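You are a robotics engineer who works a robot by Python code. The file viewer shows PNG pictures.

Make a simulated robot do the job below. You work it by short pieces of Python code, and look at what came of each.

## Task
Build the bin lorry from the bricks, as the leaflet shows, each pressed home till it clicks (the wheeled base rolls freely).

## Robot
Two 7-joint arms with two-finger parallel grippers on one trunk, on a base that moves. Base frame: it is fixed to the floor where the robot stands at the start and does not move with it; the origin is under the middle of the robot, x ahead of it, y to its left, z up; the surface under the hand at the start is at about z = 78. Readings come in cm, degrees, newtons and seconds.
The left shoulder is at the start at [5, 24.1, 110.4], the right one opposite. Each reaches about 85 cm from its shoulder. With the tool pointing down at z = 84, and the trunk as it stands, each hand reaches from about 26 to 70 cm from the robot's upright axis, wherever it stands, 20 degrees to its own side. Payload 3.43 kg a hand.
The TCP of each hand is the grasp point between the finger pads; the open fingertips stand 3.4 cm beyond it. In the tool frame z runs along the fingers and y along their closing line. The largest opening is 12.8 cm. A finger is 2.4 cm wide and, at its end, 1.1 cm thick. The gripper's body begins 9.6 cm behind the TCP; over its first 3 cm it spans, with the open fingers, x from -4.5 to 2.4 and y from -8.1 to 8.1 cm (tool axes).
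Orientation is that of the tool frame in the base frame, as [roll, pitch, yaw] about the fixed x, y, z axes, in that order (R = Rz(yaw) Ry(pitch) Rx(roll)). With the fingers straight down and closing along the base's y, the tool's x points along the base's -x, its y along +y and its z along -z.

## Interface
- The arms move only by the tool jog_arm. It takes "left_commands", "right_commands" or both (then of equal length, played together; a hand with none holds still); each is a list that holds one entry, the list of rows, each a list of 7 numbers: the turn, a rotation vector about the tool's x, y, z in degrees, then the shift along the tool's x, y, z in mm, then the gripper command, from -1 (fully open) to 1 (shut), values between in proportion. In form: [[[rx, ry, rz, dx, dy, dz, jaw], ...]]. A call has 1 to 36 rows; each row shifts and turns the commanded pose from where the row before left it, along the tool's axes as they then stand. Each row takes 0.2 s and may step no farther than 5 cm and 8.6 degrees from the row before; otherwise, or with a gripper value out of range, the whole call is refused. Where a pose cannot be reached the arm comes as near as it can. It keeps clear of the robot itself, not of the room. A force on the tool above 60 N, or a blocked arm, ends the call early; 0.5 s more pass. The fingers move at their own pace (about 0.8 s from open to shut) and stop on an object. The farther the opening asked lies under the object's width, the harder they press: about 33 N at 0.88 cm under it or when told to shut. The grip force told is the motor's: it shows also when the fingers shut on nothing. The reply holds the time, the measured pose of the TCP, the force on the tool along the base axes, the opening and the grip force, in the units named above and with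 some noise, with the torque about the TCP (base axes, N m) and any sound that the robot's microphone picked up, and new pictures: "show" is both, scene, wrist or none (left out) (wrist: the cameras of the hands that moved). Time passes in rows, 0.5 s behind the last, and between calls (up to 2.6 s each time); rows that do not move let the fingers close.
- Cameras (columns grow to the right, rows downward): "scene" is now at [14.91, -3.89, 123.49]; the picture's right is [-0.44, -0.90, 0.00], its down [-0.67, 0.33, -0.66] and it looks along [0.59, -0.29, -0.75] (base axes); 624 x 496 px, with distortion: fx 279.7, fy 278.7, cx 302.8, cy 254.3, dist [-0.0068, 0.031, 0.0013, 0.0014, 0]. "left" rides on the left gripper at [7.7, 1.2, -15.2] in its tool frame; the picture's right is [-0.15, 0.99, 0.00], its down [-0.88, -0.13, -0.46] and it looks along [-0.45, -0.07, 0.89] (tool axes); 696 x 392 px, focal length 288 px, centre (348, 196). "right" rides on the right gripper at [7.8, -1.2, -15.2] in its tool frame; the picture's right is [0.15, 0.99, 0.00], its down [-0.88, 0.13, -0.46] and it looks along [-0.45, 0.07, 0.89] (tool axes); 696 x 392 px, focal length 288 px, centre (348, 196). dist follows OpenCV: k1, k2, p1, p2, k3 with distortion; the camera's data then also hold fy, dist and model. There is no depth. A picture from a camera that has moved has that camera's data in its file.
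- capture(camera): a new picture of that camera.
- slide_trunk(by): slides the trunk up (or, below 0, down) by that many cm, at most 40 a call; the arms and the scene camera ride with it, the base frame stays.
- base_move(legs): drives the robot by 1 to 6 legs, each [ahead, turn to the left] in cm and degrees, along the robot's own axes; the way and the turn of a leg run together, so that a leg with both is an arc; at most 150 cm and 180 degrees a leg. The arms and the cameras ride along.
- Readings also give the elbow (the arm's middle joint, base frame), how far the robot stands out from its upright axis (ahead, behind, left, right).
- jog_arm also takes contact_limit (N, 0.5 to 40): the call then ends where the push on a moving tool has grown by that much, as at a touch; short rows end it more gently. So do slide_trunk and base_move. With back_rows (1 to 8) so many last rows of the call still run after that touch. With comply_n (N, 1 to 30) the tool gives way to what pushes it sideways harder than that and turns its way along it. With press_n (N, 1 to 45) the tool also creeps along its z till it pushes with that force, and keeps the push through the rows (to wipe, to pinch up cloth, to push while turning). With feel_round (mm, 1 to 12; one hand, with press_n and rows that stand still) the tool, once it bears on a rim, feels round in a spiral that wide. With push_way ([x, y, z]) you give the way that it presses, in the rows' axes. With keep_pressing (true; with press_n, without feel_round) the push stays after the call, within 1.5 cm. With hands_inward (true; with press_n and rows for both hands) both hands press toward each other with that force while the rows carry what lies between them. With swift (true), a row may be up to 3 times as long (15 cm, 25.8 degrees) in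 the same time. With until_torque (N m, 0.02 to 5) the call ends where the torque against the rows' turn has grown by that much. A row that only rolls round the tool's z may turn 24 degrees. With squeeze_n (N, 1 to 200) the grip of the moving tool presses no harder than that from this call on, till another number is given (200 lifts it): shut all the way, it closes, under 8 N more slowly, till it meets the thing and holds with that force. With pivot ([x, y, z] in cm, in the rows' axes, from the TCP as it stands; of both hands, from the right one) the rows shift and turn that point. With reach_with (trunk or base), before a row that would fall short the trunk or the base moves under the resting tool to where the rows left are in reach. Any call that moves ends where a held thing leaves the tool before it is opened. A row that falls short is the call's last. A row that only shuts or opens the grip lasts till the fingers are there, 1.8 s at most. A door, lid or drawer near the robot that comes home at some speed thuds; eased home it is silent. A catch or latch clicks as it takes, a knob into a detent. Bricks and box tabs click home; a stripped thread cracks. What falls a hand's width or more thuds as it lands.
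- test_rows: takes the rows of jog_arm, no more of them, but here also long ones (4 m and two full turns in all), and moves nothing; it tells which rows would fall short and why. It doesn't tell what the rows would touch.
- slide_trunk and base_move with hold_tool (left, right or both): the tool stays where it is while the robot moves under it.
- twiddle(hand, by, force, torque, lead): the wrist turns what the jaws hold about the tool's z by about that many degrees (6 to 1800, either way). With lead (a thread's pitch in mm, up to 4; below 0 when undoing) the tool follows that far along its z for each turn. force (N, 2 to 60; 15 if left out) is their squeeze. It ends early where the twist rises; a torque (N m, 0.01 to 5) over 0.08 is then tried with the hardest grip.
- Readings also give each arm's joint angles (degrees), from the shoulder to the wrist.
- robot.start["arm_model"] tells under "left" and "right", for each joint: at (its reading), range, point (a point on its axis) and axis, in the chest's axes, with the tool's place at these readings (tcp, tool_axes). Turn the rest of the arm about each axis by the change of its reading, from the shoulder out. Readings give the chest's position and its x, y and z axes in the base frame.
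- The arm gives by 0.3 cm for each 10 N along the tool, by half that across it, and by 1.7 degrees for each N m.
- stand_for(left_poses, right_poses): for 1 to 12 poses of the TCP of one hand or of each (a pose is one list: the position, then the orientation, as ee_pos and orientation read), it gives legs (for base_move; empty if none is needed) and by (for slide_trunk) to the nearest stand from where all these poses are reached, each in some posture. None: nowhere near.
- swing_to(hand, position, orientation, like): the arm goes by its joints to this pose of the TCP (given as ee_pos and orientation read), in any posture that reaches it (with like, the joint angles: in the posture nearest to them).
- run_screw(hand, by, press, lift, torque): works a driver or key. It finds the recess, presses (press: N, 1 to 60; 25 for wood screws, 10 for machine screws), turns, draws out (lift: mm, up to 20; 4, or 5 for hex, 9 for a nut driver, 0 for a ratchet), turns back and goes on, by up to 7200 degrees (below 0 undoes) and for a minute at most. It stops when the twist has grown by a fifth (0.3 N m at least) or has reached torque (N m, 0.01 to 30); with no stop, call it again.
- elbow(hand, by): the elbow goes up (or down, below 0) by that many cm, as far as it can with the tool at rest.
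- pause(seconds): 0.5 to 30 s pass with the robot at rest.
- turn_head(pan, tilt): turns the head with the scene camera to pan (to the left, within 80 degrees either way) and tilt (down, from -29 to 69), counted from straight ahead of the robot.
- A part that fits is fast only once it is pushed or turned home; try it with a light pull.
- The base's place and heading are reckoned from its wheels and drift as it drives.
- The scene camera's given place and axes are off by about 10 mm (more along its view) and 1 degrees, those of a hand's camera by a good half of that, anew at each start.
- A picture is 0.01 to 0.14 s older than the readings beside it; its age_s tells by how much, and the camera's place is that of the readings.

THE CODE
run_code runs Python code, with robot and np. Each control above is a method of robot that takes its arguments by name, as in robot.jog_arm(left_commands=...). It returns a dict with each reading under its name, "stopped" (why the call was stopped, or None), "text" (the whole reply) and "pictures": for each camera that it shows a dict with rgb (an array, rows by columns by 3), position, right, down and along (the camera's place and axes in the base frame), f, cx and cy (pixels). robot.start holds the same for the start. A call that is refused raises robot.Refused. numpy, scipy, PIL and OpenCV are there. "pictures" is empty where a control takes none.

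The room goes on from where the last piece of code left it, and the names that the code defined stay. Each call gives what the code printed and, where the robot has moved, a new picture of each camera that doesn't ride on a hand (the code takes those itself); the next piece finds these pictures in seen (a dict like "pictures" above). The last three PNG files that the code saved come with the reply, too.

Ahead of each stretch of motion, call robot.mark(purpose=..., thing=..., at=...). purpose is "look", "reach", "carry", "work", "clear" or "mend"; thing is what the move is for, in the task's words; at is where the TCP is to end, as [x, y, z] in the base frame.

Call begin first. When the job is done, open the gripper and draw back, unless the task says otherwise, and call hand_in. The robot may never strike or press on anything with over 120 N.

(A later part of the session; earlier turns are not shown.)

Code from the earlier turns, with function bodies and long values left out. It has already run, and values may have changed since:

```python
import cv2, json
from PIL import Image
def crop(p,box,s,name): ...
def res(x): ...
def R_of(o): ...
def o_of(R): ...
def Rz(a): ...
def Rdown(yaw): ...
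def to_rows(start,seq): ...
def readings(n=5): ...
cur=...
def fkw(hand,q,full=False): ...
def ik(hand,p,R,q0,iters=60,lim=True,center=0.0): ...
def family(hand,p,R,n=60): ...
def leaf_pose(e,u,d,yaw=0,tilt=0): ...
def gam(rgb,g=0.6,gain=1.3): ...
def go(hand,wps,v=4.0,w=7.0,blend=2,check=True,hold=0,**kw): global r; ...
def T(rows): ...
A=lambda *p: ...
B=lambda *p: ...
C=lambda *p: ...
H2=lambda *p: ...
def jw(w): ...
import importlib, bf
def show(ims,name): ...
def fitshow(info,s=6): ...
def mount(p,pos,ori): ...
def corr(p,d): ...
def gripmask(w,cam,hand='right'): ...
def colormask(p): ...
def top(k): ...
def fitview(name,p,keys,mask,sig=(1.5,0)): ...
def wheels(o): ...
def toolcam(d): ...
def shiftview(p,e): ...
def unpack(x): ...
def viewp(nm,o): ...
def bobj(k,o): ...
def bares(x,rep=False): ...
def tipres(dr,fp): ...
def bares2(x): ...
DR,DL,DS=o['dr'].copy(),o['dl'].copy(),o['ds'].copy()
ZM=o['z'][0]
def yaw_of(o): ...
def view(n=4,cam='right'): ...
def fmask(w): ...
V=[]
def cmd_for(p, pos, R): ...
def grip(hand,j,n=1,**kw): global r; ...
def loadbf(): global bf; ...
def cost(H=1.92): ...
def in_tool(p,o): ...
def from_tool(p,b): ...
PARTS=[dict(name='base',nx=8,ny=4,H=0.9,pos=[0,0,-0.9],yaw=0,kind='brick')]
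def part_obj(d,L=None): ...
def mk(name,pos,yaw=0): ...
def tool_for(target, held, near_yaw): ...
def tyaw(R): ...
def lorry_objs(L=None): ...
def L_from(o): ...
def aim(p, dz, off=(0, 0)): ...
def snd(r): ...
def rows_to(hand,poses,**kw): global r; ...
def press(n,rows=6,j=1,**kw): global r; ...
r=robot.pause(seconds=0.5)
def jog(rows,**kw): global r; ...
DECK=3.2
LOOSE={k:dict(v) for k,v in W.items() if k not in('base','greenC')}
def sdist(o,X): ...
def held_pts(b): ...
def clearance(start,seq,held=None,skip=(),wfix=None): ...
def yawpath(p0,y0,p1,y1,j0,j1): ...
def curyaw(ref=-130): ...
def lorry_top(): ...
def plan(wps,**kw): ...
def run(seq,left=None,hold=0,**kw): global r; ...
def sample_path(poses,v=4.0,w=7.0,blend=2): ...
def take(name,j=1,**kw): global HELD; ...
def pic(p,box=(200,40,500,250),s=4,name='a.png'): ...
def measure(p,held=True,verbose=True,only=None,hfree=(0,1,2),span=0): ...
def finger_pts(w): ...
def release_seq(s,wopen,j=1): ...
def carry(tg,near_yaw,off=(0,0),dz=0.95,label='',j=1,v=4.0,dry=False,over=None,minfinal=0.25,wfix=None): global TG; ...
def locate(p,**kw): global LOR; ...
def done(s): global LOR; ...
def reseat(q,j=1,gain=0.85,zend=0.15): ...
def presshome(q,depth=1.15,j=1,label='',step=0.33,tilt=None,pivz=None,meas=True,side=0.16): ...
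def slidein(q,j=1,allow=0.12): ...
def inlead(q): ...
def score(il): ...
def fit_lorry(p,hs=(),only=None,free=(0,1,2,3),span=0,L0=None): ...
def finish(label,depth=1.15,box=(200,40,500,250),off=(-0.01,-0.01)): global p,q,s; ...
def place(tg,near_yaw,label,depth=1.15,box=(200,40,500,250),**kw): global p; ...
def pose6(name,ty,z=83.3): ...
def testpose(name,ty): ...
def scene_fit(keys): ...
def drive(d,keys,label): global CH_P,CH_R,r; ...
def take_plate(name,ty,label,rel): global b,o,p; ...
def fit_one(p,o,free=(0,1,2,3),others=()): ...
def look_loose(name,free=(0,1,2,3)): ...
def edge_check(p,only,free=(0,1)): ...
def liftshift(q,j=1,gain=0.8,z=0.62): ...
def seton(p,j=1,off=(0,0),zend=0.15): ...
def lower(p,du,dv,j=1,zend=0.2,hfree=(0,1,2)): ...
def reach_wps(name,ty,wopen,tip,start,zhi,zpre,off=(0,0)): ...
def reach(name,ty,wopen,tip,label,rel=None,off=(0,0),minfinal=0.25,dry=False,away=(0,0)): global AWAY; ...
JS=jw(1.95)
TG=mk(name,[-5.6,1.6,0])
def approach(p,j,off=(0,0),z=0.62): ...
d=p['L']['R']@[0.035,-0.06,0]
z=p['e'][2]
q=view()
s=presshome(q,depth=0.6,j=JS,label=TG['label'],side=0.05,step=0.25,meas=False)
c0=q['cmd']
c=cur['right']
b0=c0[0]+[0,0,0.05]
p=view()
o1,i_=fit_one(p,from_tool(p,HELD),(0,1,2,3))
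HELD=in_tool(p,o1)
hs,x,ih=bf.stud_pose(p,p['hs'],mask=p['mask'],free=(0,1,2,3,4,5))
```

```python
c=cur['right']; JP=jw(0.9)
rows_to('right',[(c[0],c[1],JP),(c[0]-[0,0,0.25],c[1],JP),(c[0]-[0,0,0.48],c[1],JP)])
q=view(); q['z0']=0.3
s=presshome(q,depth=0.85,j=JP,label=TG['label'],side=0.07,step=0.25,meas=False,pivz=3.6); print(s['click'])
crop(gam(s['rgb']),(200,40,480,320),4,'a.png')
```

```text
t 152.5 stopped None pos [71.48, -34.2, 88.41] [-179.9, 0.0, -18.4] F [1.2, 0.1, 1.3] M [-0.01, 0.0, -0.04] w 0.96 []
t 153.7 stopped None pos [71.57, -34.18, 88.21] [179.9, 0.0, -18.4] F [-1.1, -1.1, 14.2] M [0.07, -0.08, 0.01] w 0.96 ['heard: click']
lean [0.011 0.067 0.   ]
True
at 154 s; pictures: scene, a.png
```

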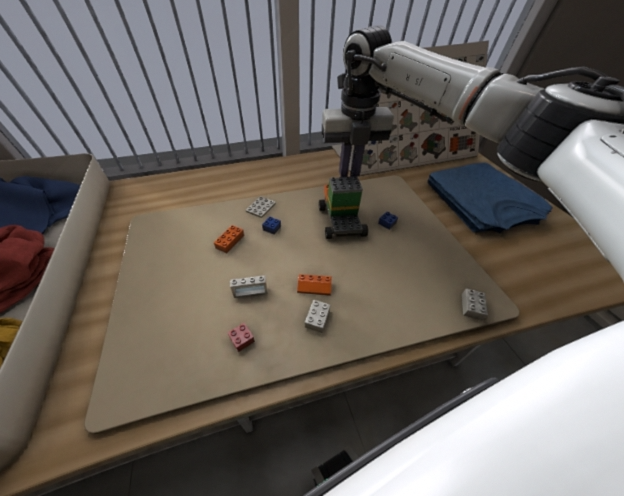

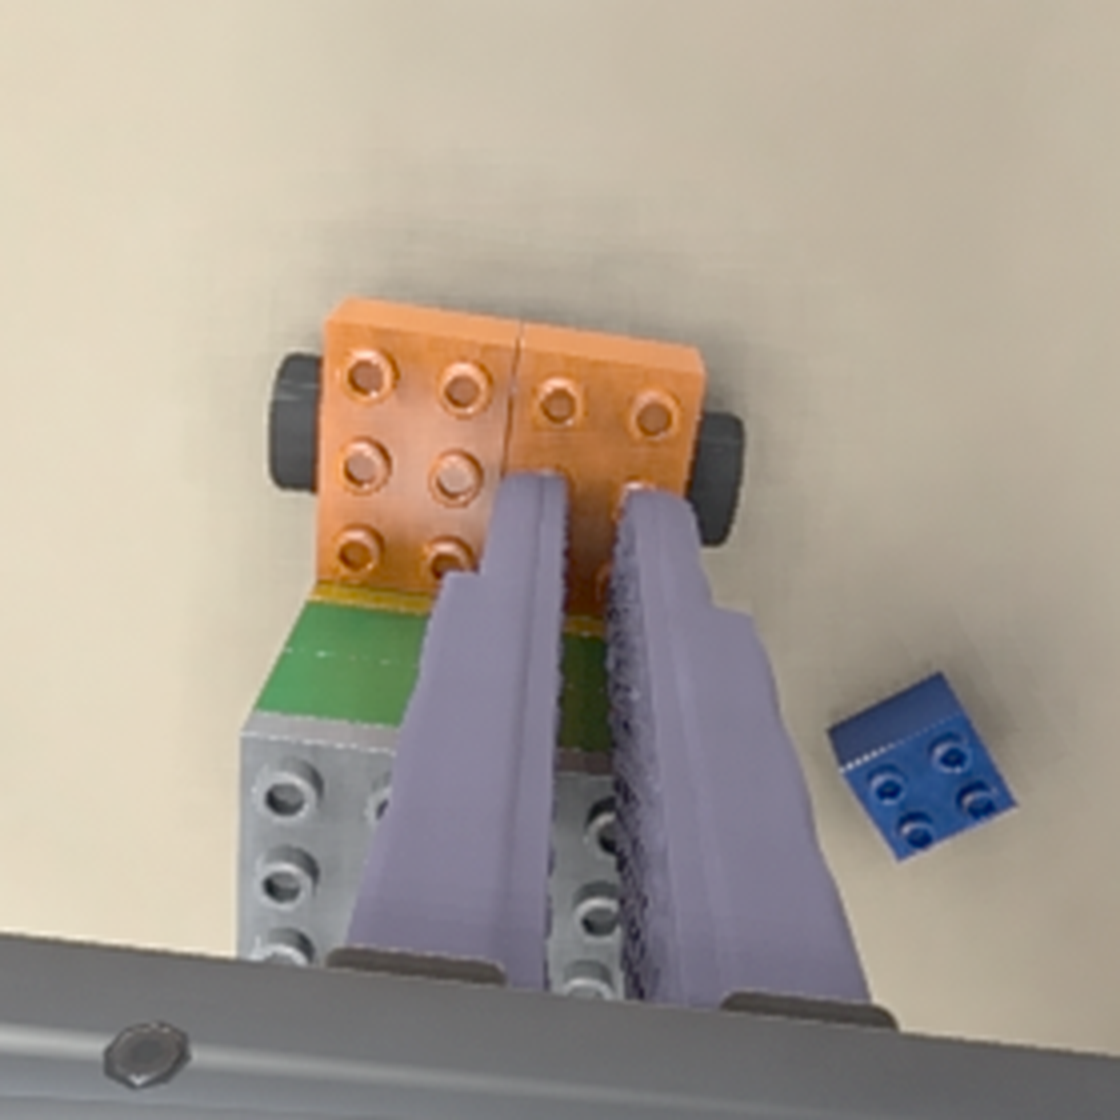

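```python
PARTS.append(TG); LOR=dict(t=np.r_[p['L']['t'][:2],ZM+DECK],R=p['L']['R'])
rel=release_seq(s,0.9,j=JP)[:2]
name='orange4'
p,o,b=reach(name,yaw_of(LOOSE[name])-90,7.6,0.85,'long orange brick (step 8)',rel=rel,away=(-1.5,0))
assert abs(b['t'][0])<0.3 and abs(b['t'][1])<0.4
p=take(name)
p=carry(mk(name,[-4.8,0,1.92],90),-198,off=(-0.6,0),over=(-0.45,0),dz=1.2,label='long orange brick (step 8)')
print(p['il']['names']); pic(p,(200,40,480,320))
```

```text
extra 0 travel (1.63, 'gplate') start [(0.47, 'orangeA'), (0.74, 'gplate'), (1.16, 'gplate'), (1.63, 'gplate'), (2.18, 'gplate')] end [(2.13, 'orange4'), (0.77, 'orange4'), (0.6, 'orange4'), (0.6, 'orange4')]
rows 4 t 154.9 stopped None pos [72.02, -34.26, 90.6] err [-0.09  0.   -0.24] [ 0.  -0.  -0.3] F [1.1, 0.3, 0.6] w 0.96 0.0 q [88.5, 39.2, -78.0, 52.9, -97.4, 98.1, 34.2] []
rows 13 t 158.4 stopped None pos [71.5, -5.24, 83.1] err [-0.   -0.03 -0.32] [-0.  -0.1 -0.2] F [0.7, 0.5, 0.1] w 7.58 0.0 q [83.2, 6.2, -83.6, 45.3, -98.9, 89.2, 3.5] []
orange4 [71.56  -5.397 79.018] yaw -52.0 n 8 rms 0.08 q 0.89 in tool [0.121 0.009 4.115] yaw -0.00
grip 159.3 None [71.5, -5.22, 83.11] F [0.2, 0.9, 0.0] w 6.22 32.2 []
orange4 [71.566 -5.399 79.02 ] yaw -52.0 n 7 rms 0.06 q 0.86 in tool [0.116 0.024 4.123] yaw -0.05
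extra 0 rows 15 travel (1.43, 'gplate') start [(3.83, 'blueB'), (3.8, 'blueB')] end [(1.43, 'gplate'), (1.05, 'gplate'), (1.06, 'gplate'), (0.92, 'greenA'), (0.71, 'greenD'), (0.64, 'greenD')]
rows 16 t 162.7 stopped None pos [72.35, -33.03, 89.09] err [-0.08 -0.14 -0.33] [-0.1  0.1 -0.4] F [0.6, 0.1, 0.2] w 6.22 32.8 q [87.2, 37.9, -79.7, 53.0, -97.0, 95.7, 35.4] []
held n 7 rms 0.10 in tool [0.117 0.019 4.123] (was [0.116 0.024 4.123] )
starts [(0, 5.1, 0.08, 0.93)]
lorry moved [ 0.061 -0.095  0.054] n 12 rms 0.08 sd [0.007 0.003 0.046 0.01 ] at [ 67.36  -31.193  82.235] yaw 162.28
held - seat (lorry frame) [-0.489  0.224  0.883] yaw -0.46
['gplate', 'gplate', 'gplate', 'gplate', 'gplate', 'gplate', 'gplate', 'gplate', 'orangeB', 'orangeB', 'orangeA', 'orangeA']
at 163 s; pictures: scene, a.png
```

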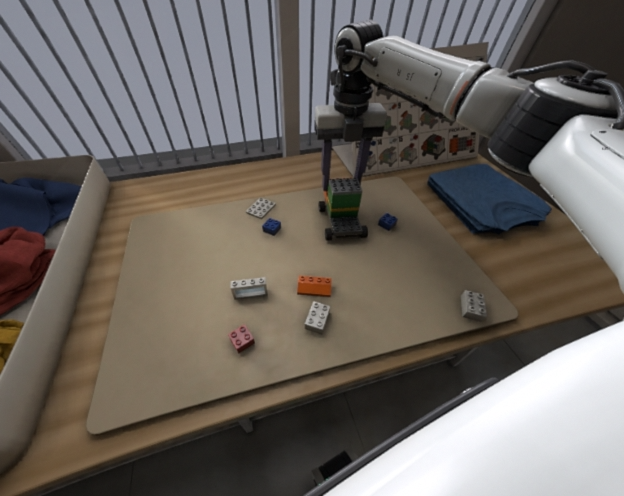

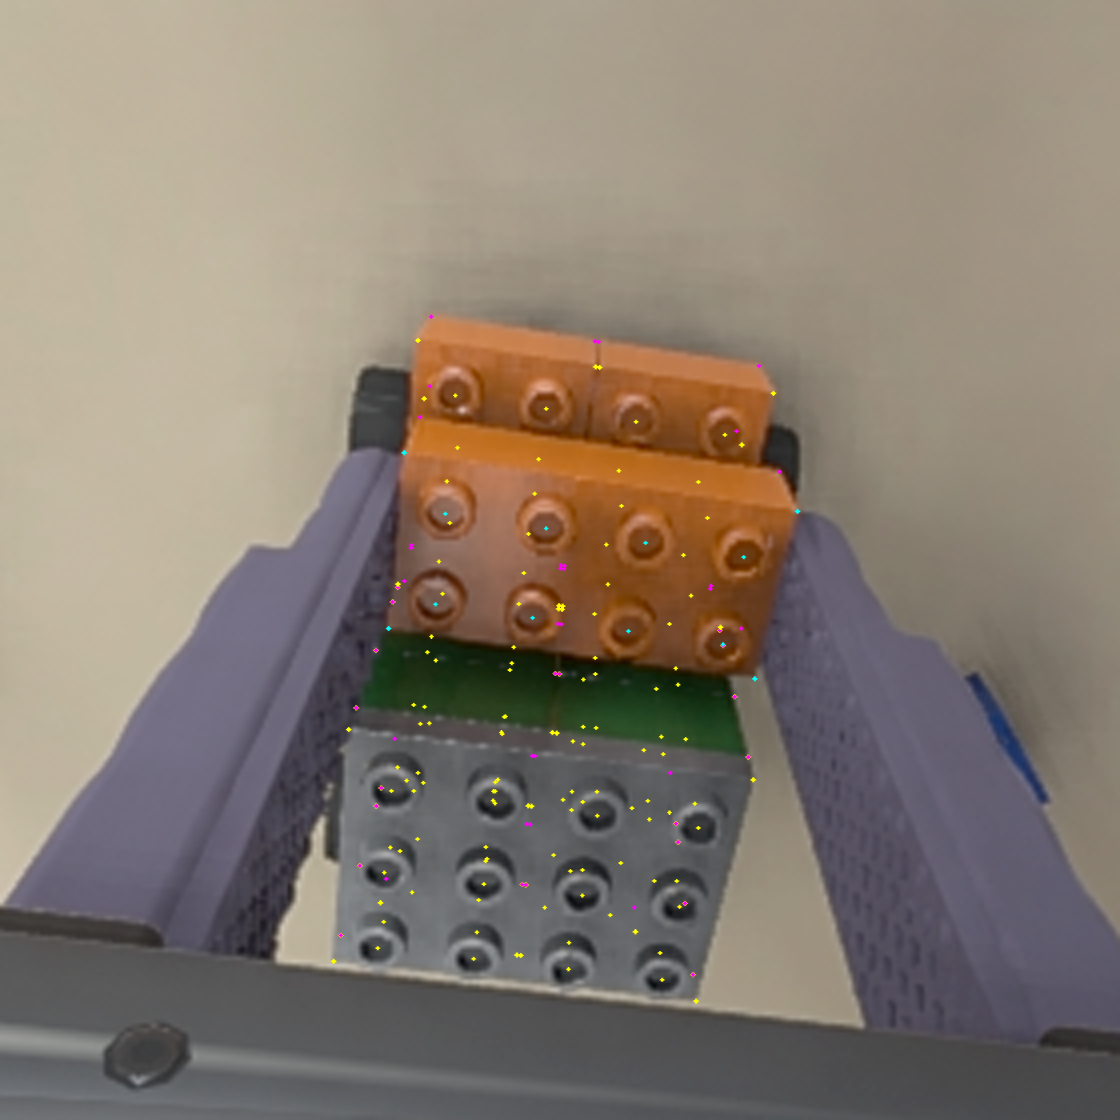

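```python
def seat2(label,depth,j=1,box=(200,40,480,320),off=(-0.01,0.0),side=0.06,z=0.65):
    global p,q,s
    assert p['il']['rms']<0.25 and p['il']['n']>=3 and np.abs(p['e'][:2]).max()<1.1 and abs(p['ey'])<2
    p=approach(p,j,off,z); pic(p,box)
    assert p['il']['rms']<0.25 and np.abs(p['e'][:2]).max()<0.2
    d=(np.array(off)-p['e'][:2])*0.75
    q=lower(p,d[0],d[1],j); pic(q,box)
    assert inlead(q) and np.abs(q['e'][:2]-off).max()<0.06
    s=presshome(q,depth=depth,j=j,label=label,side=side,step=0.3); pic(s,box); print('CLICK',s['click'])
seat2(TG['label'],1.35)
```

```text
t 163.6 stopped None pos [71.9, -32.53, 89.07] [179.9, 0.1, -17.6] F [0.5, 0.0, -0.5] M [0.01, 0.01, 0.0] w 6.22 []
held n 7 rms 0.13 in tool [0.115 0.019 4.123] (was [0.116 0.024 4.123] )
starts [(0, 6.5, 0.08, 0.91)]
lorry moved [-0.094  0.04  -0.033] n 16 rms 0.08 sd [0.006 0.002 0.037 0.008] at [ 67.437 -31.26   82.148] yaw 162.29
held - seat (lorry frame) [ 0.003 -0.029  0.687] yaw 0.06
t 164.8 stopped None pos [71.87, -32.48, 88.58] [179.9, 0.0, -17.6] F [0.8, -0.2, 3.5] M [-0.03, 0.02, -0.02] w 6.22 []
held n 7 rms 0.11 in tool [0.114 0.02  4.123] (was [0.116 0.024 4.123] )
starts [(0, 4.8, 0.1, 0.92)]
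lorry moved [-0.014  0.019  0.108] n 12 rms 0.10 sd [0.006 0.003 0.047 0.009] at [ 67.367 -31.216  82.289] yaw 162.55
held - seat (lorry frame) [-0.016  0.003  0.371] yaw -0.06
t 166.2 stopped None pos [71.97, -32.6, 88.27] [-179.8, -0.2, -17.5] F [-0.1, -2.0, 23.3] M [-0.3, -0.05, 0.03] w 6.22 ['heard: click']
held n 7 rms 0.09 in tool [0.146 0.015 4.043] (was [0.116 0.024 4.123] )
starts [(0, 4.3, 0.15, 0.92)]
lorry moved [-0.221  0.037  0.07 ] n 12 rms 0.15 sd [0.009 0.003 0.046 0.012] at [ 67.559 -31.296  82.251] yaw 162.53
held - seat (lorry frame) [-0.03  -0.008  0.081] yaw -0.20
lean [ 0.176 -0.211  0.   ]
CLICK True
at 166 s; pictures: scene, a.png
```

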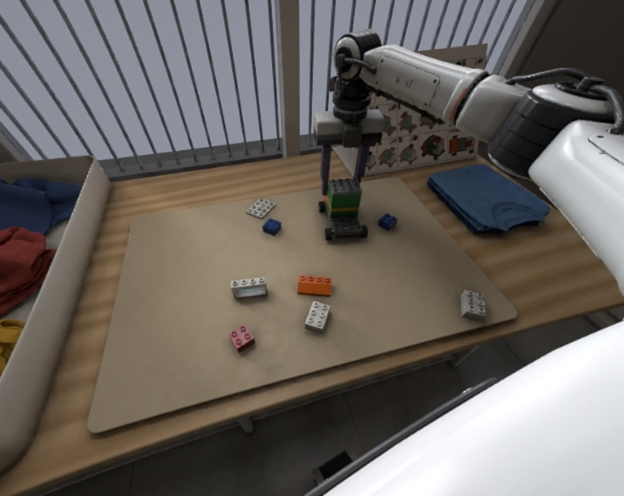

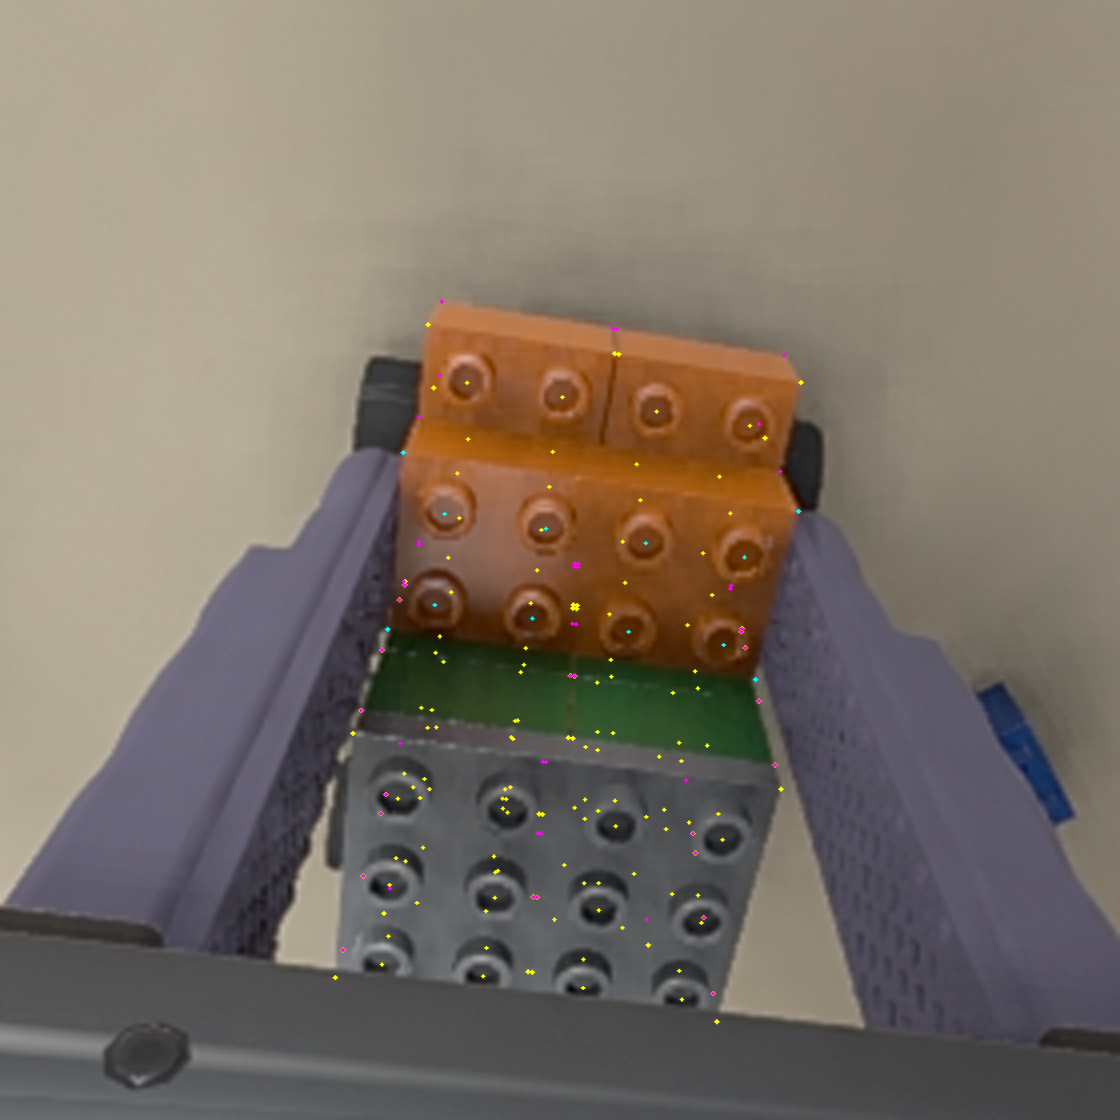

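```python
done(s)
name='slope'; print(yaw_of(LOOSE[name]))
p,o,b=reach(name,yaw_of(LOOSE[name])+90,7.6,0.65,'orange slope brick (step 9)',rel=release_seq(s,7.4),away=(-1.0,0))
Image.fromarray(bf.overlay(p,[o],[250,70,450,240],5)).save('b.png')
assert abs(b['t'][0])<0.3 and abs(b['t'][1])<0.4
p=take(name)
Image.fromarray(bf.overlay(p,[from_tool(p,HELD)],[250,70,450,240],5)).save('a.png')
```

```text
-119.14306585848942
extra 1 travel (1.33, 'gplate') start [(0.35, 'orange4'), (0.35, 'orange4'), (0.91, 'gplate'), (1.33, 'gplate'), (2.47, 'gplate')] end [(1.93, 'slope'), (0.64, 'slope'), (0.6, 'slope'), (0.6, 'slope')]
rows 5 t 167.8 stopped None pos [72.19, -32.72, 90.64] err [-0.15 -0.08 -0.25] [ 0.1 -0.3 -0.2] F [-0.7, -0.4, 0.1] w 7.48 0.1 q [88.5, 38.2, -79.2, 53.9, -96.7, 97.1, 35.5] []
rows 29 t 174.1 stopped None pos [52.66, -17.0, 82.91] err [-0.2   0.09 -0.31] [-0.2  0.1 -0.3] F [0.8, 0.5, 0.0] w 7.56 0.1 q [79.5, 47.6, -84.3, 113.4, -97.2, 91.1, -82.4] []
slope [ 52.925 -17.016  79.067] yaw -118.9 n 4 rms 0.03 q 0.95 in tool [-0.001  0.163  3.853] yaw -0.46
grip 175.0 None [52.66, -17.0, 82.91] F [-0.5, -0.2, 0.0] w 6.27 32.4 []
slope [ 52.853 -17.13   79.088] yaw -118.8 n 4 rms 0.02 q 0.95 in tool [0.006 0.028 3.832] yaw -0.54
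at 175 s; pictures: scene, b.png, a.png
```

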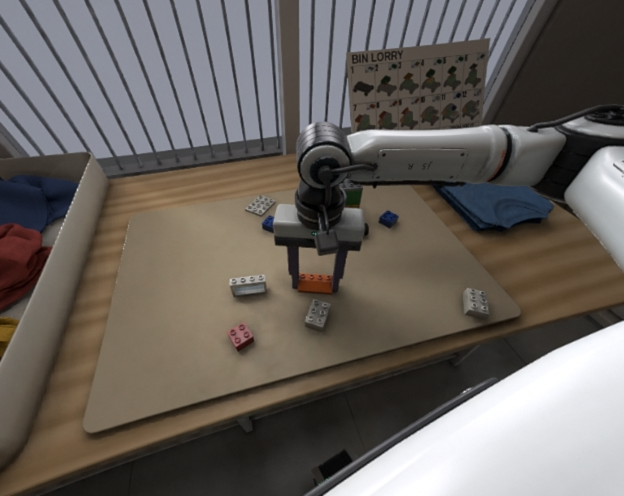

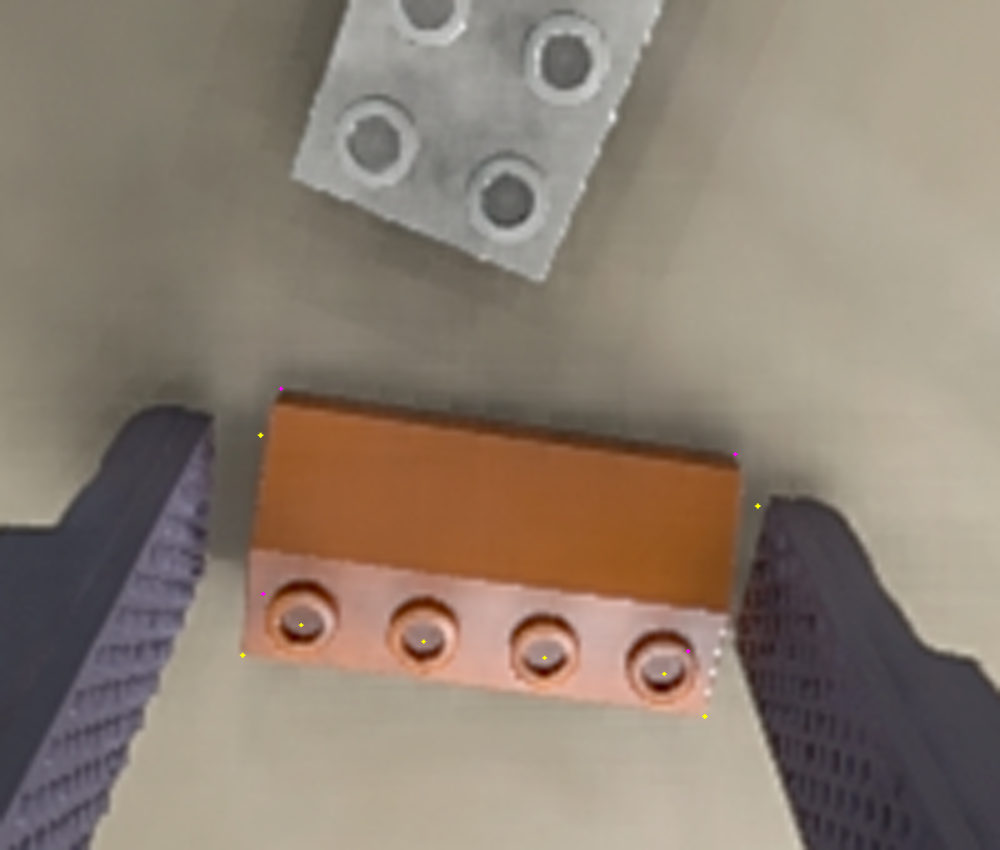

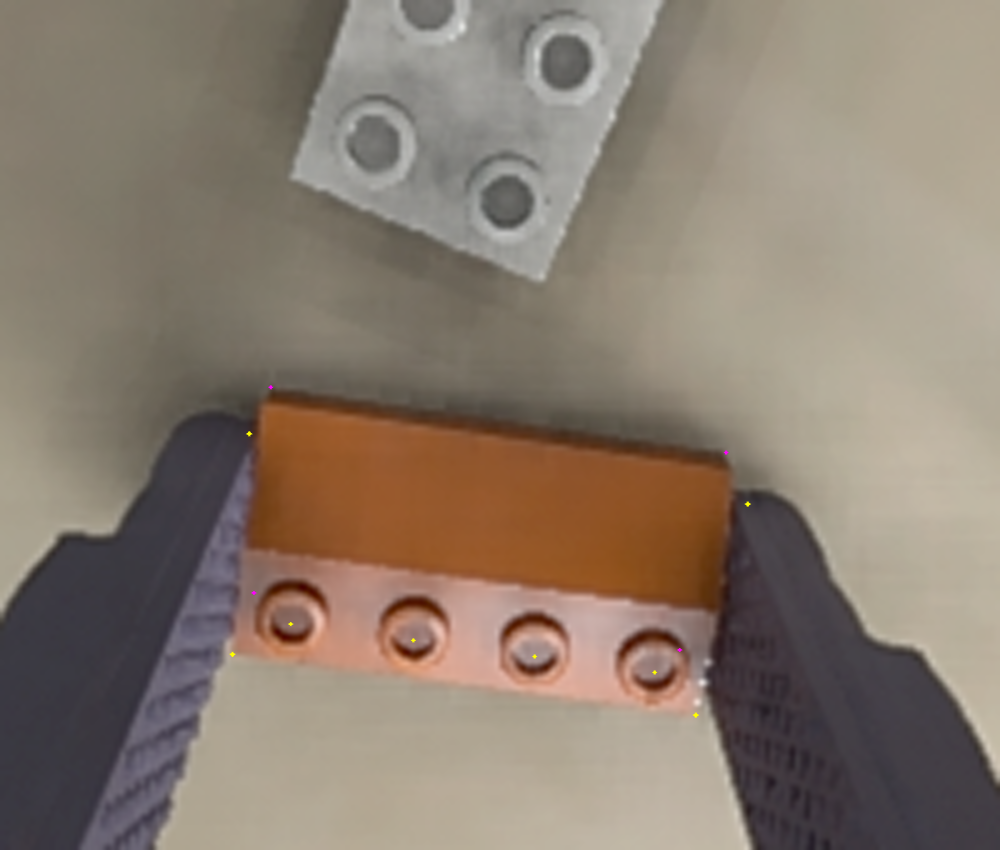

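```python
p=carry(mk(name,[-4.8,0,3.84],-90),-198,off=(-0.55,0),over=(-0.45,0),dz=1.25,label='orange slope brick (step 9)')
print(p['il']['names']); pic(p,(200,40,480,320))
seat2(TG['label'],1.35)
```

```text
extra 1 rows 30 travel (1.57, 'gplate') start [(2.36, 'whiteB'), (2.36, 'whiteB')] end [(1.89, 'gplate'), (1.77, 'gplate'), (1.12, 'gplate'), (0.88, 'gplate'), (0.67, 'gplate'), (0.59, 'greenA')]
rows 31 t 181.5 stopped None pos [72.38, -32.86, 90.89] err [-0.14 -0.03 -0.21] [-0.1 -0.1 -0.1] F [0.1, 0.6, 0.3] w 6.27 33.0 q [89.8, 37.5, -79.5, 52.5, -96.6, 98.1, 35.4] []
held n 4 rms 0.05 in tool [0.013 0.024 3.832] (was [0.006 0.028 3.832] )
starts [(0, 6.4, 0.08, 0.91)]
lorry moved [ 0.023  0.072 -0.034] n 16 rms 0.08 sd [0.007 0.003 0.039 0.01 ] at [ 67.373 -31.313  82.147] yaw 162.47
held - seat (lorry frame) [-0.469  0.2    0.934] yaw -0.11
['gplate', 'gplate', 'gplate', 'gplate', 'gplate', 'gplate', 'gplate', 'gplate', 'gplate', 'gplate', 'gplate', 'gplate', 'orangeB', 'orangeB', 'orangeA', 'orangeA']
t 182.4 stopped None pos [72.06, -32.63, 90.55] [179.9, -0.1, -18.0] F [1.1, -0.1, -0.1] M [-0.01, -0.01, -0.02] w 6.27 []
held n 4 rms 0.07 in tool [0.017 0.022 3.832] (was [0.006 0.028 3.832] )
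starts [(0, 5.8, 0.12, 0.92)]
lorry moved [-0.13  -0.058  0.094] n 16 rms 0.12 sd [0.008 0.003 0.04  0.012] at [ 67.514 -31.296  82.276] yaw 162.50
held - seat (lorry frame) [-0.011  0.025  0.682] yaw -0.01
t 183.4 stopped None pos [71.9, -32.52, 90.16] [179.9, -0.2, -18.0] F [0.4, -0.2, 3.5] M [-0.01, -0.02, 0.0] w 6.27 []
held n 4 rms 0.07 in tool [0.015 0.022 3.832] (was [0.006 0.028 3.832] )
starts [(0, 5.8, 0.11, 0.92)]
lorry moved [ 0.059 -0.058  0.104] n 16 rms 0.11 sd [0.007 0.002 0.039 0.01 ] at [ 67.335 -31.239  82.286] yaw 162.26
held - seat (lorry frame) [-0.038  0.006  0.4  ] yaw 0.24
t 185.0 stopped None pos [72.01, -32.52, 89.91] [-180.0, 0.0, -18.1] F [-1.0, -1.9, 22.2] M [-0.04, 0.04, 0.09] w 6.27 ['heard: click']
held n 4 rms 0.08 in tool [-0.011  0.032  3.874] (was [0.006 0.028 3.832] )
starts [(0, 6.4, 0.11, 0.9)]
lorry moved [-0.026 -0.079  0.038] n 16 rms 0.11 sd [0.007 0.002 0.039 0.01 ] at [ 67.421 -31.245  82.219] yaw 162.32
held - seat (lorry frame) [-0.009  0.015 -0.008] yaw 0.22
lean [ 0.031 -0.046  0.   ]
CLICK True
at 185 s; pictures: scene, a.png
```

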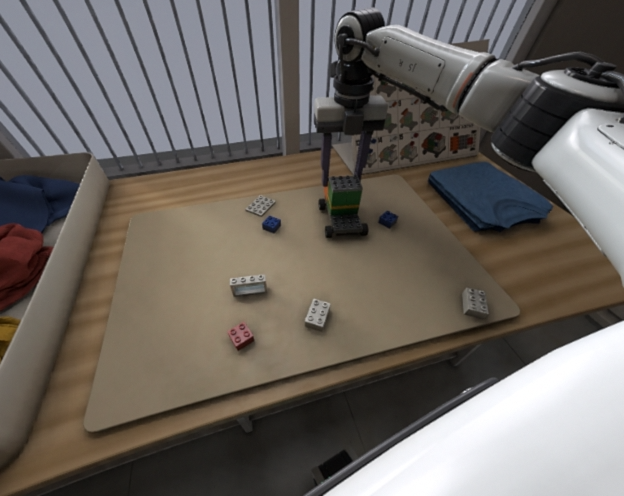

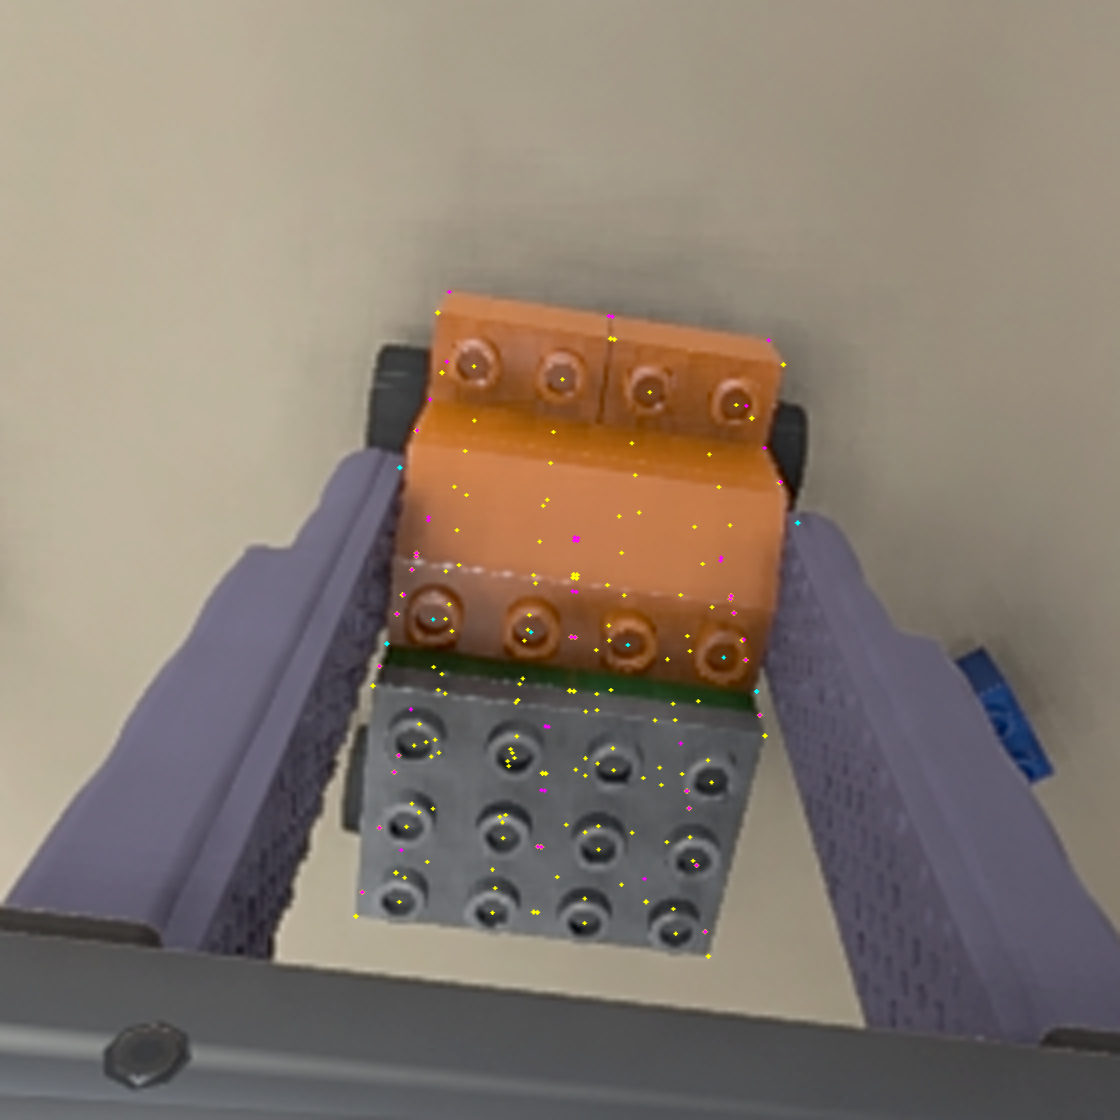

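```python
done(s)
name='whiteB'
p,o,b=reach(name,yaw_of(LOOSE[name]),4.6,1.15,'white brick (step 10, first)',rel=release_seq(s,7.4),away=(-0.6,0))
assert abs(b['t'][0])<0.35 and abs(b['t'][1])<0.4 and b['t'][2]>4.22
p=take(name)
Image.fromarray(bf.overlay(p,[from_tool(p,HELD)],[250,70,450,240],5)).save('b.png')
p=carry(mk(name,[4.0,1.6,0]),-18,off=(0.55,0),over=(0.45,0),dz=1.25,label='white brick (step 10, first)')
print(p['il']['names']); pic(p,(200,40,480,320))
```

```text
extra 4 travel (0.93, 'gplate') start [(0.24, 'slope'), (0.24, 'slope'), (0.93, 'gplate'), (2.64, 'gplate'), (3.95, 'gplate')] end [(2.57, 'whiteB'), (1.06, 'whiteB'), (0.7, 'whiteB'), (0.7, 'whiteB')]
Traceback (most recent call last):
  File "code96", line 4, in <module>
    p,o,b=reach(name,yaw_of(LOOSE[name]),4.6,1.15,'white brick (step 10, first)',rel=release_seq(s,7.4),away=(-0.6,0))
          ~~~~~^^^^^^^^^^^^^^^^^^^^^^^^^^^^^^^^^^^^^^^^^^^^^^^^^^^^^^^^^^^^^^^^^^^^^^^^^^^^^^^^^^^^^^^^^^^^^^^^^^^^^^^
  File "code82", line 26, in reach
    assert min(trav)[0]>1.2 and min(cl[-4:])[0]>minfinal and min(cl[:5])[0]>0.1
           ^^^^^^^^^^^^^^^^^^^^^^^^^^^^^^^^^^^^^^^^^^^^^^^^^^^^^^^^^^^^^^^^^^^^
AssertionError
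at 185 s; pictures: none, as the robot has not moved
```

```python
p,o,b=reach(name,yaw_of(LOOSE[name]),4.6,1.15,'white brick (step 10, first)',rel=release_seq(s,7.4),away=(-1.3,0))
assert abs(b['t'][0])<0.35 and abs(b['t'][1])<0.4 and b['t'][2]>4.22
p=take(name)
Image.fromarray(bf.overlay(p,[from_tool(p,HELD)],[250,70,450,240],5)).save('b.png')
p=carry(mk(name,[4.0,1.6,0]),-18,off=(0.55,0),over=(0.45,0),dz=1.25,label='white brick (step 10, first)')
print(p['il']['names']); pic(p,(200,40,480,320))
```

```text
extra 0 travel (1.3, 'gplate') start [(0.24, 'slope'), (0.24, 'slope'), (1.3, 'gplate'), (2.19, 'gplate'), (2.2, 'gplate')] end [(2.18, 'whiteB'), (1.04, 'whiteB'), (0.7, 'whiteB'), (0.7, 'whiteB')]
rows 5 t 186.7 stopped None pos [72.39, -32.73, 92.25] err [-0.24 -0.09 -0.32] [ 0.1  0.1 -0.2] F [0.3, -0.2, -1.3] w 7.37 0.0 q [91.2, 37.1, -79.1, 51.8, -96.3, 99.6, 35.2] []
rows 25 t 192.3 stopped None pos [46.55, -14.76, 83.41] err [-0.03 -0.03 -0.31] [ 0.1  0.  -0.3] F [-0.8, -0.8, -0.1] w 6.1 0.1 q [78.2, 47.1, -83.9, 126.0, -98.0, 92.6, -55.9] []
whiteB [ 46.553 -14.666  79.138] yaw -43.1 n 6 rms 0.03 q 0.94 in tool [0.047 0.098 4.29 ] yaw -0.01
grip 193.5 None [46.55, -14.77, 83.4] F [0.6, -0.1, -0.2] w 3.03 32.8 []
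whiteB [ 46.53  -14.738  79.097] yaw -42.3 n 6 rms 0.07 q 0.94 in tool [0.018 0.026 4.319] yaw -0.73
extra 0 rows 15 travel (3.2, 'gplate') start [(7.17, 'window'), (7.59, 'window')] end [(1.28, 'gplate'), (1.04, 'gplate'), (1.02, 'greenA'), (0.87, 'greenD'), (0.66, 'greenC'), (0.59, 'greenB')]
rows 16 t 197.0 stopped None pos [62.27, -31.33, 87.44] err [-0.2   0.04 -0.31] [-0.  -0.1 -0.4] F [0.0, 0.1, -0.7] w 3.03 33.1 q [81.1, 55.6, -76.8, 89.5, -95.1, 95.6, -125.3] []
held n 6 rms 0.08 in tool [0.013 0.026 4.319] (was [0.018 0.026 4.319] )
starts [(0, 1.4, 0.05, 0.96), (1, 1.4, 0.05, 0.96), (2, 0.2, 0.38, 0.95), (4, 1.4, 0.05, 0.96), (6, -1.2, 0.68, 0.81), (7, 1.3, 0.05, 0.95), (8, 1.4, 0.05, 0.96), (9, -0.8, 0.63, 0.57)]
lorry moved [-0.231 -0.138 -0.046] n 3 rms 0.05 sd [0.014 0.008 0.093 0.017] at [ 67.54  -31.139  82.135] yaw 162.51
held - seat (lorry frame) [0.832 0.244 0.896] yaw -0.60
['base', 'gplate', 'gplate']
at 197 s; pictures: scene, b.png, a.png
```

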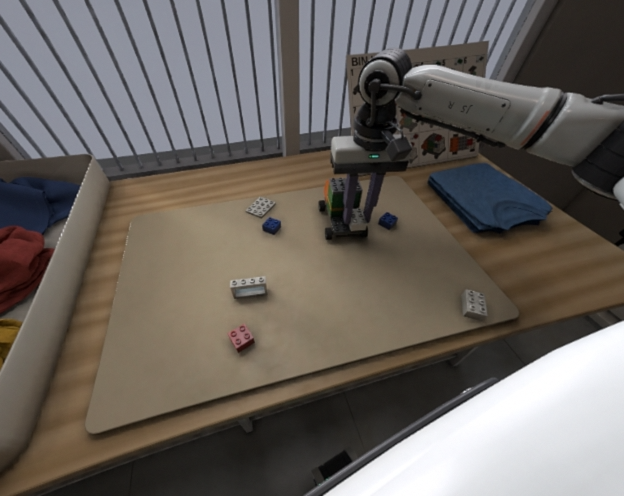

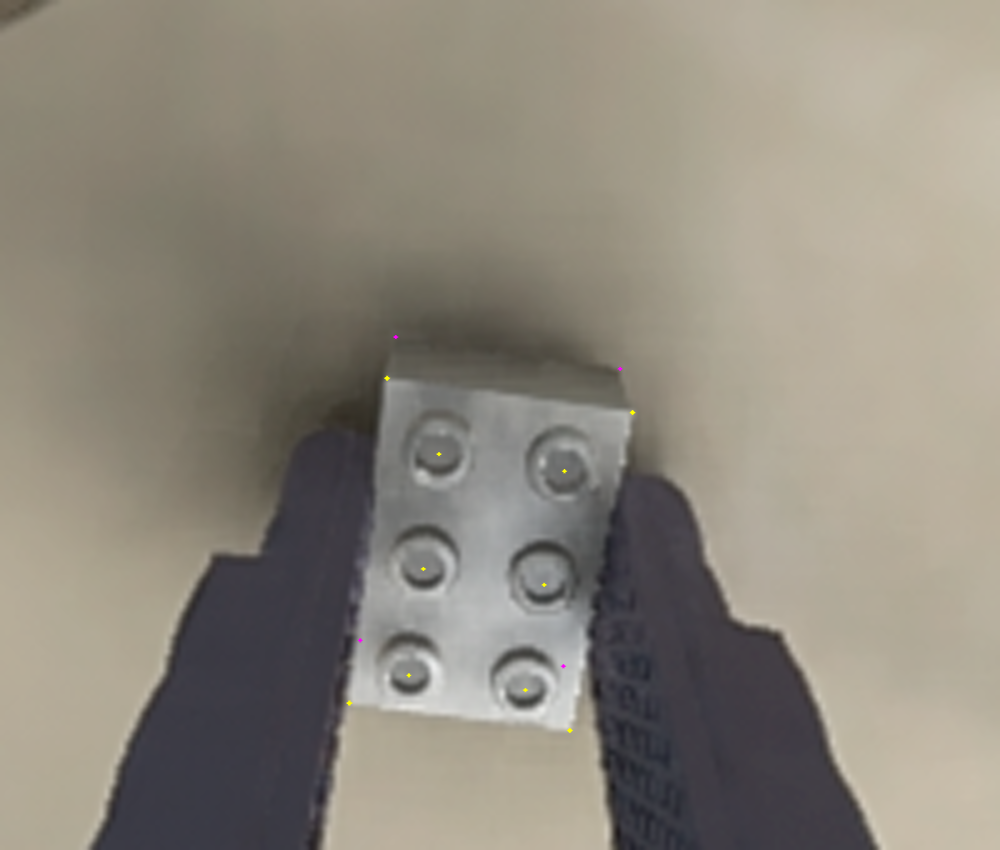

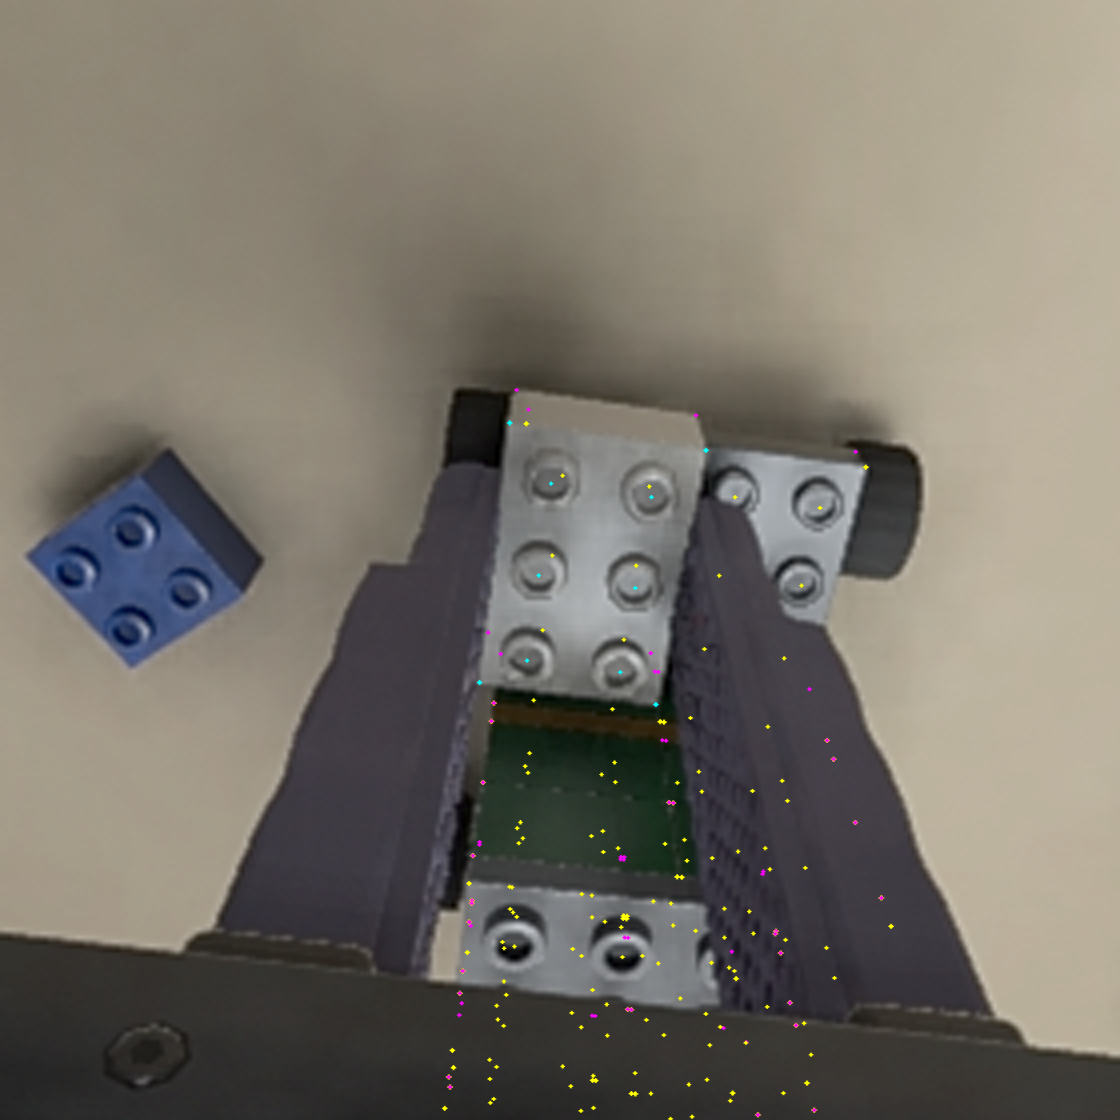

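```python
def fmask(w):
    tc=toolcam(DR); m=np.zeros((392,696),np.uint8)
    cv2.fillPoly(m,[np.array([(0,260),(100,261),(590,311),(696,330),(696,392),(0,392)])],1)
    for s in(-1,1):
        for sec in ([(3.42,0.05,0.72),(2.6,0.05,0.95),(-1.2,0.05,1.1)],[(-1.0,0.05,1.68),(-3,0.05,1.8),(-9.6,0.05,2.0)]):
            uv=bf.project(tc,[[x,s*(w/2+y),z] for z,y0,y1 in sec for x in(-1.2,1.2) for y in(y0,y1)])
            cv2.fillConvexPoly(m,np.round(cv2.convexHull(uv.astype(np.float32))*16).astype(np.int32),1,8,4)
    return cv2.dilate(m,np.ones((3,3),np.uint8))>0
ims=[]
for q_ in (p,V[-6]):
    m=fmask(q_['w']); im=cv2.resize(gam(q_['rgb']),None,fx=3,fy=3,interpolation=cv2.INTER_CUBIC); M=cv2.resize(m.astype(np.uint8),None,fx=3,fy=3,interpolation=cv2.INTER_NEAREST)
    im[(M-cv2.erode(M,np.ones((3,3),np.uint8)))>0]=(255,255,0); ims.append(im[390:930,660:1440])
show(ims,'a.png')
p['mask']=fmask(p['w']); measure(p); print(p['il']['names']); edge_check(p,['base','greenE','greenD','yellow','gplate'],free=(0,1,3));
```

```text
held n 6 rms 0.08 in tool [0.013 0.025 4.319] (was [0.018 0.026 4.319] )
starts [(0, 1.8, 0.08, 0.95), (1, 1.8, 0.08, 0.95), (2, 1.8, 0.08, 0.95), (3, 1.8, 0.08, 0.95), (4, 0.6, 0.08, 0.69), (5, 1.8, 0.08, 0.95), (6, 1.8, 0.08, 0.95), (7, 1.8, 0.08, 0.95), (8, 0.4, 0.22, 0.72), (9, -1.6, 0.88, 0.65)]
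lorry moved [-0.01   0.001 -0.063] n 4 rms 0.08 sd [0.014 0.008 0.094 0.016] at [ 67.55  -31.142  82.118] yaw 162.49
held - seat (lorry frame) [0.841 0.244 0.912] yaw -0.59
['base', 'base', 'gplate', 'gplate']
edges say lorry shifted by [-0.005 -0.    -0.035] rms 20.7
at 197 s; pictures: a.png
```

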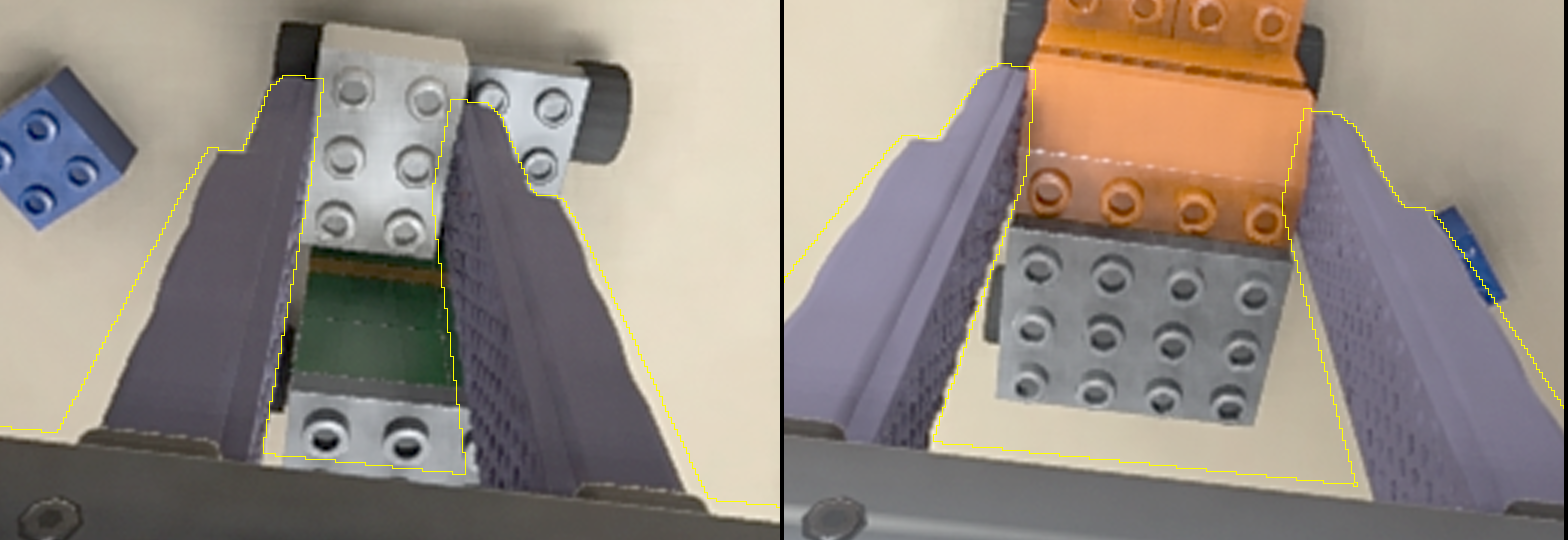

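```python
seat2(TG['label'],1.15,off=(0.01,-0.01),side=0.12)
```

```text
t 198.0 stopped None pos [63.14, -31.5, 87.07] [179.9, 0.0, 161.8] F [0.0, -0.2, 0.0] M [-0.01, -0.01, 0.01] w 3.03 []
held n 6 rms 0.14 in tool [0.013 0.028 4.319] (was [0.018 0.026 4.319] )
starts [(0, 2.2, 0.11, 0.95), (1, 2.2, 0.11, 0.95), (2, 2.2, 0.11, 0.95), (3, 0.8, 0.19, 0.92), (4, 0.6, 0.2, 0.91), (5, 0.1, 0.08, 0.53), (6, 2.2, 0.11, 0.95), (7, 2.2, 0.11, 0.95), (8, 0.3, 0.21, 0.59), (9, -0.6, 1.02, 0.51), (10, 0.3, 0.26, 0.58)]
lorry moved [-0.058 -0.043  0.01 ] n 5 rms 0.11 sd [0.011 0.007 0.083 0.015] at [ 67.608 -31.116  82.191] yaw 162.51
held - seat (lorry frame) [0.034 0.076 0.642] yaw 0.18
t 198.7 stopped None pos [63.28, -31.46, 86.96] [179.9, 0.1, 161.7] F [0.2, -1.4, 5.4] M [-0.03, -0.01, -0.09] w 3.03 []
held n 6 rms 0.12 in tool [0.015 0.026 4.319] (was [0.018 0.026 4.319] )
starts [(0, 2.2, 0.1, 0.95), (1, 2.2, 0.1, 0.95), (2, 2.2, 0.11, 0.95), (3, 0.1, 0.24, 0.86), (4, 2.2, 0.11, 0.95), (5, 0.1, 0.05, 0.53), (6, 1.3, 0.04, 0.91), (7, 2.2, 0.1, 0.95), (8, -1.2, 0.35, 0.87), (9, -1.4, 0.96, 0.73), (10, 0.6, 0.16, 0.59)]
lorry moved [-0.143  0.    -0.013] n 5 rms 0.10 sd [0.011 0.007 0.082 0.014] at [ 67.677 -31.182  82.168] yaw 162.44
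held - seat (lorry frame) [0.059 0.004 0.443] yaw 0.12
Traceback (most recent call last):
  File "code99", line 2, in <module>
    seat2(TG['label'],1.15,off=(0.01,-0.01),side=0.12)
    ~~~~~^^^^^^^^^^^^^^^^^^^^^^^^^^^^^^^^^^^^^^^^^^^^^
  File "code93", line 9, in seat2
    assert inlead(q) and np.abs(q['e'][:2]-off).max()<0.06
           ^^^^^^^^^^^^^^^^^^^^^^^^^^^^^^^^^^^^^^^^^^^^^^^
AssertionError
at 199 s; pictures: scene, a.png
```

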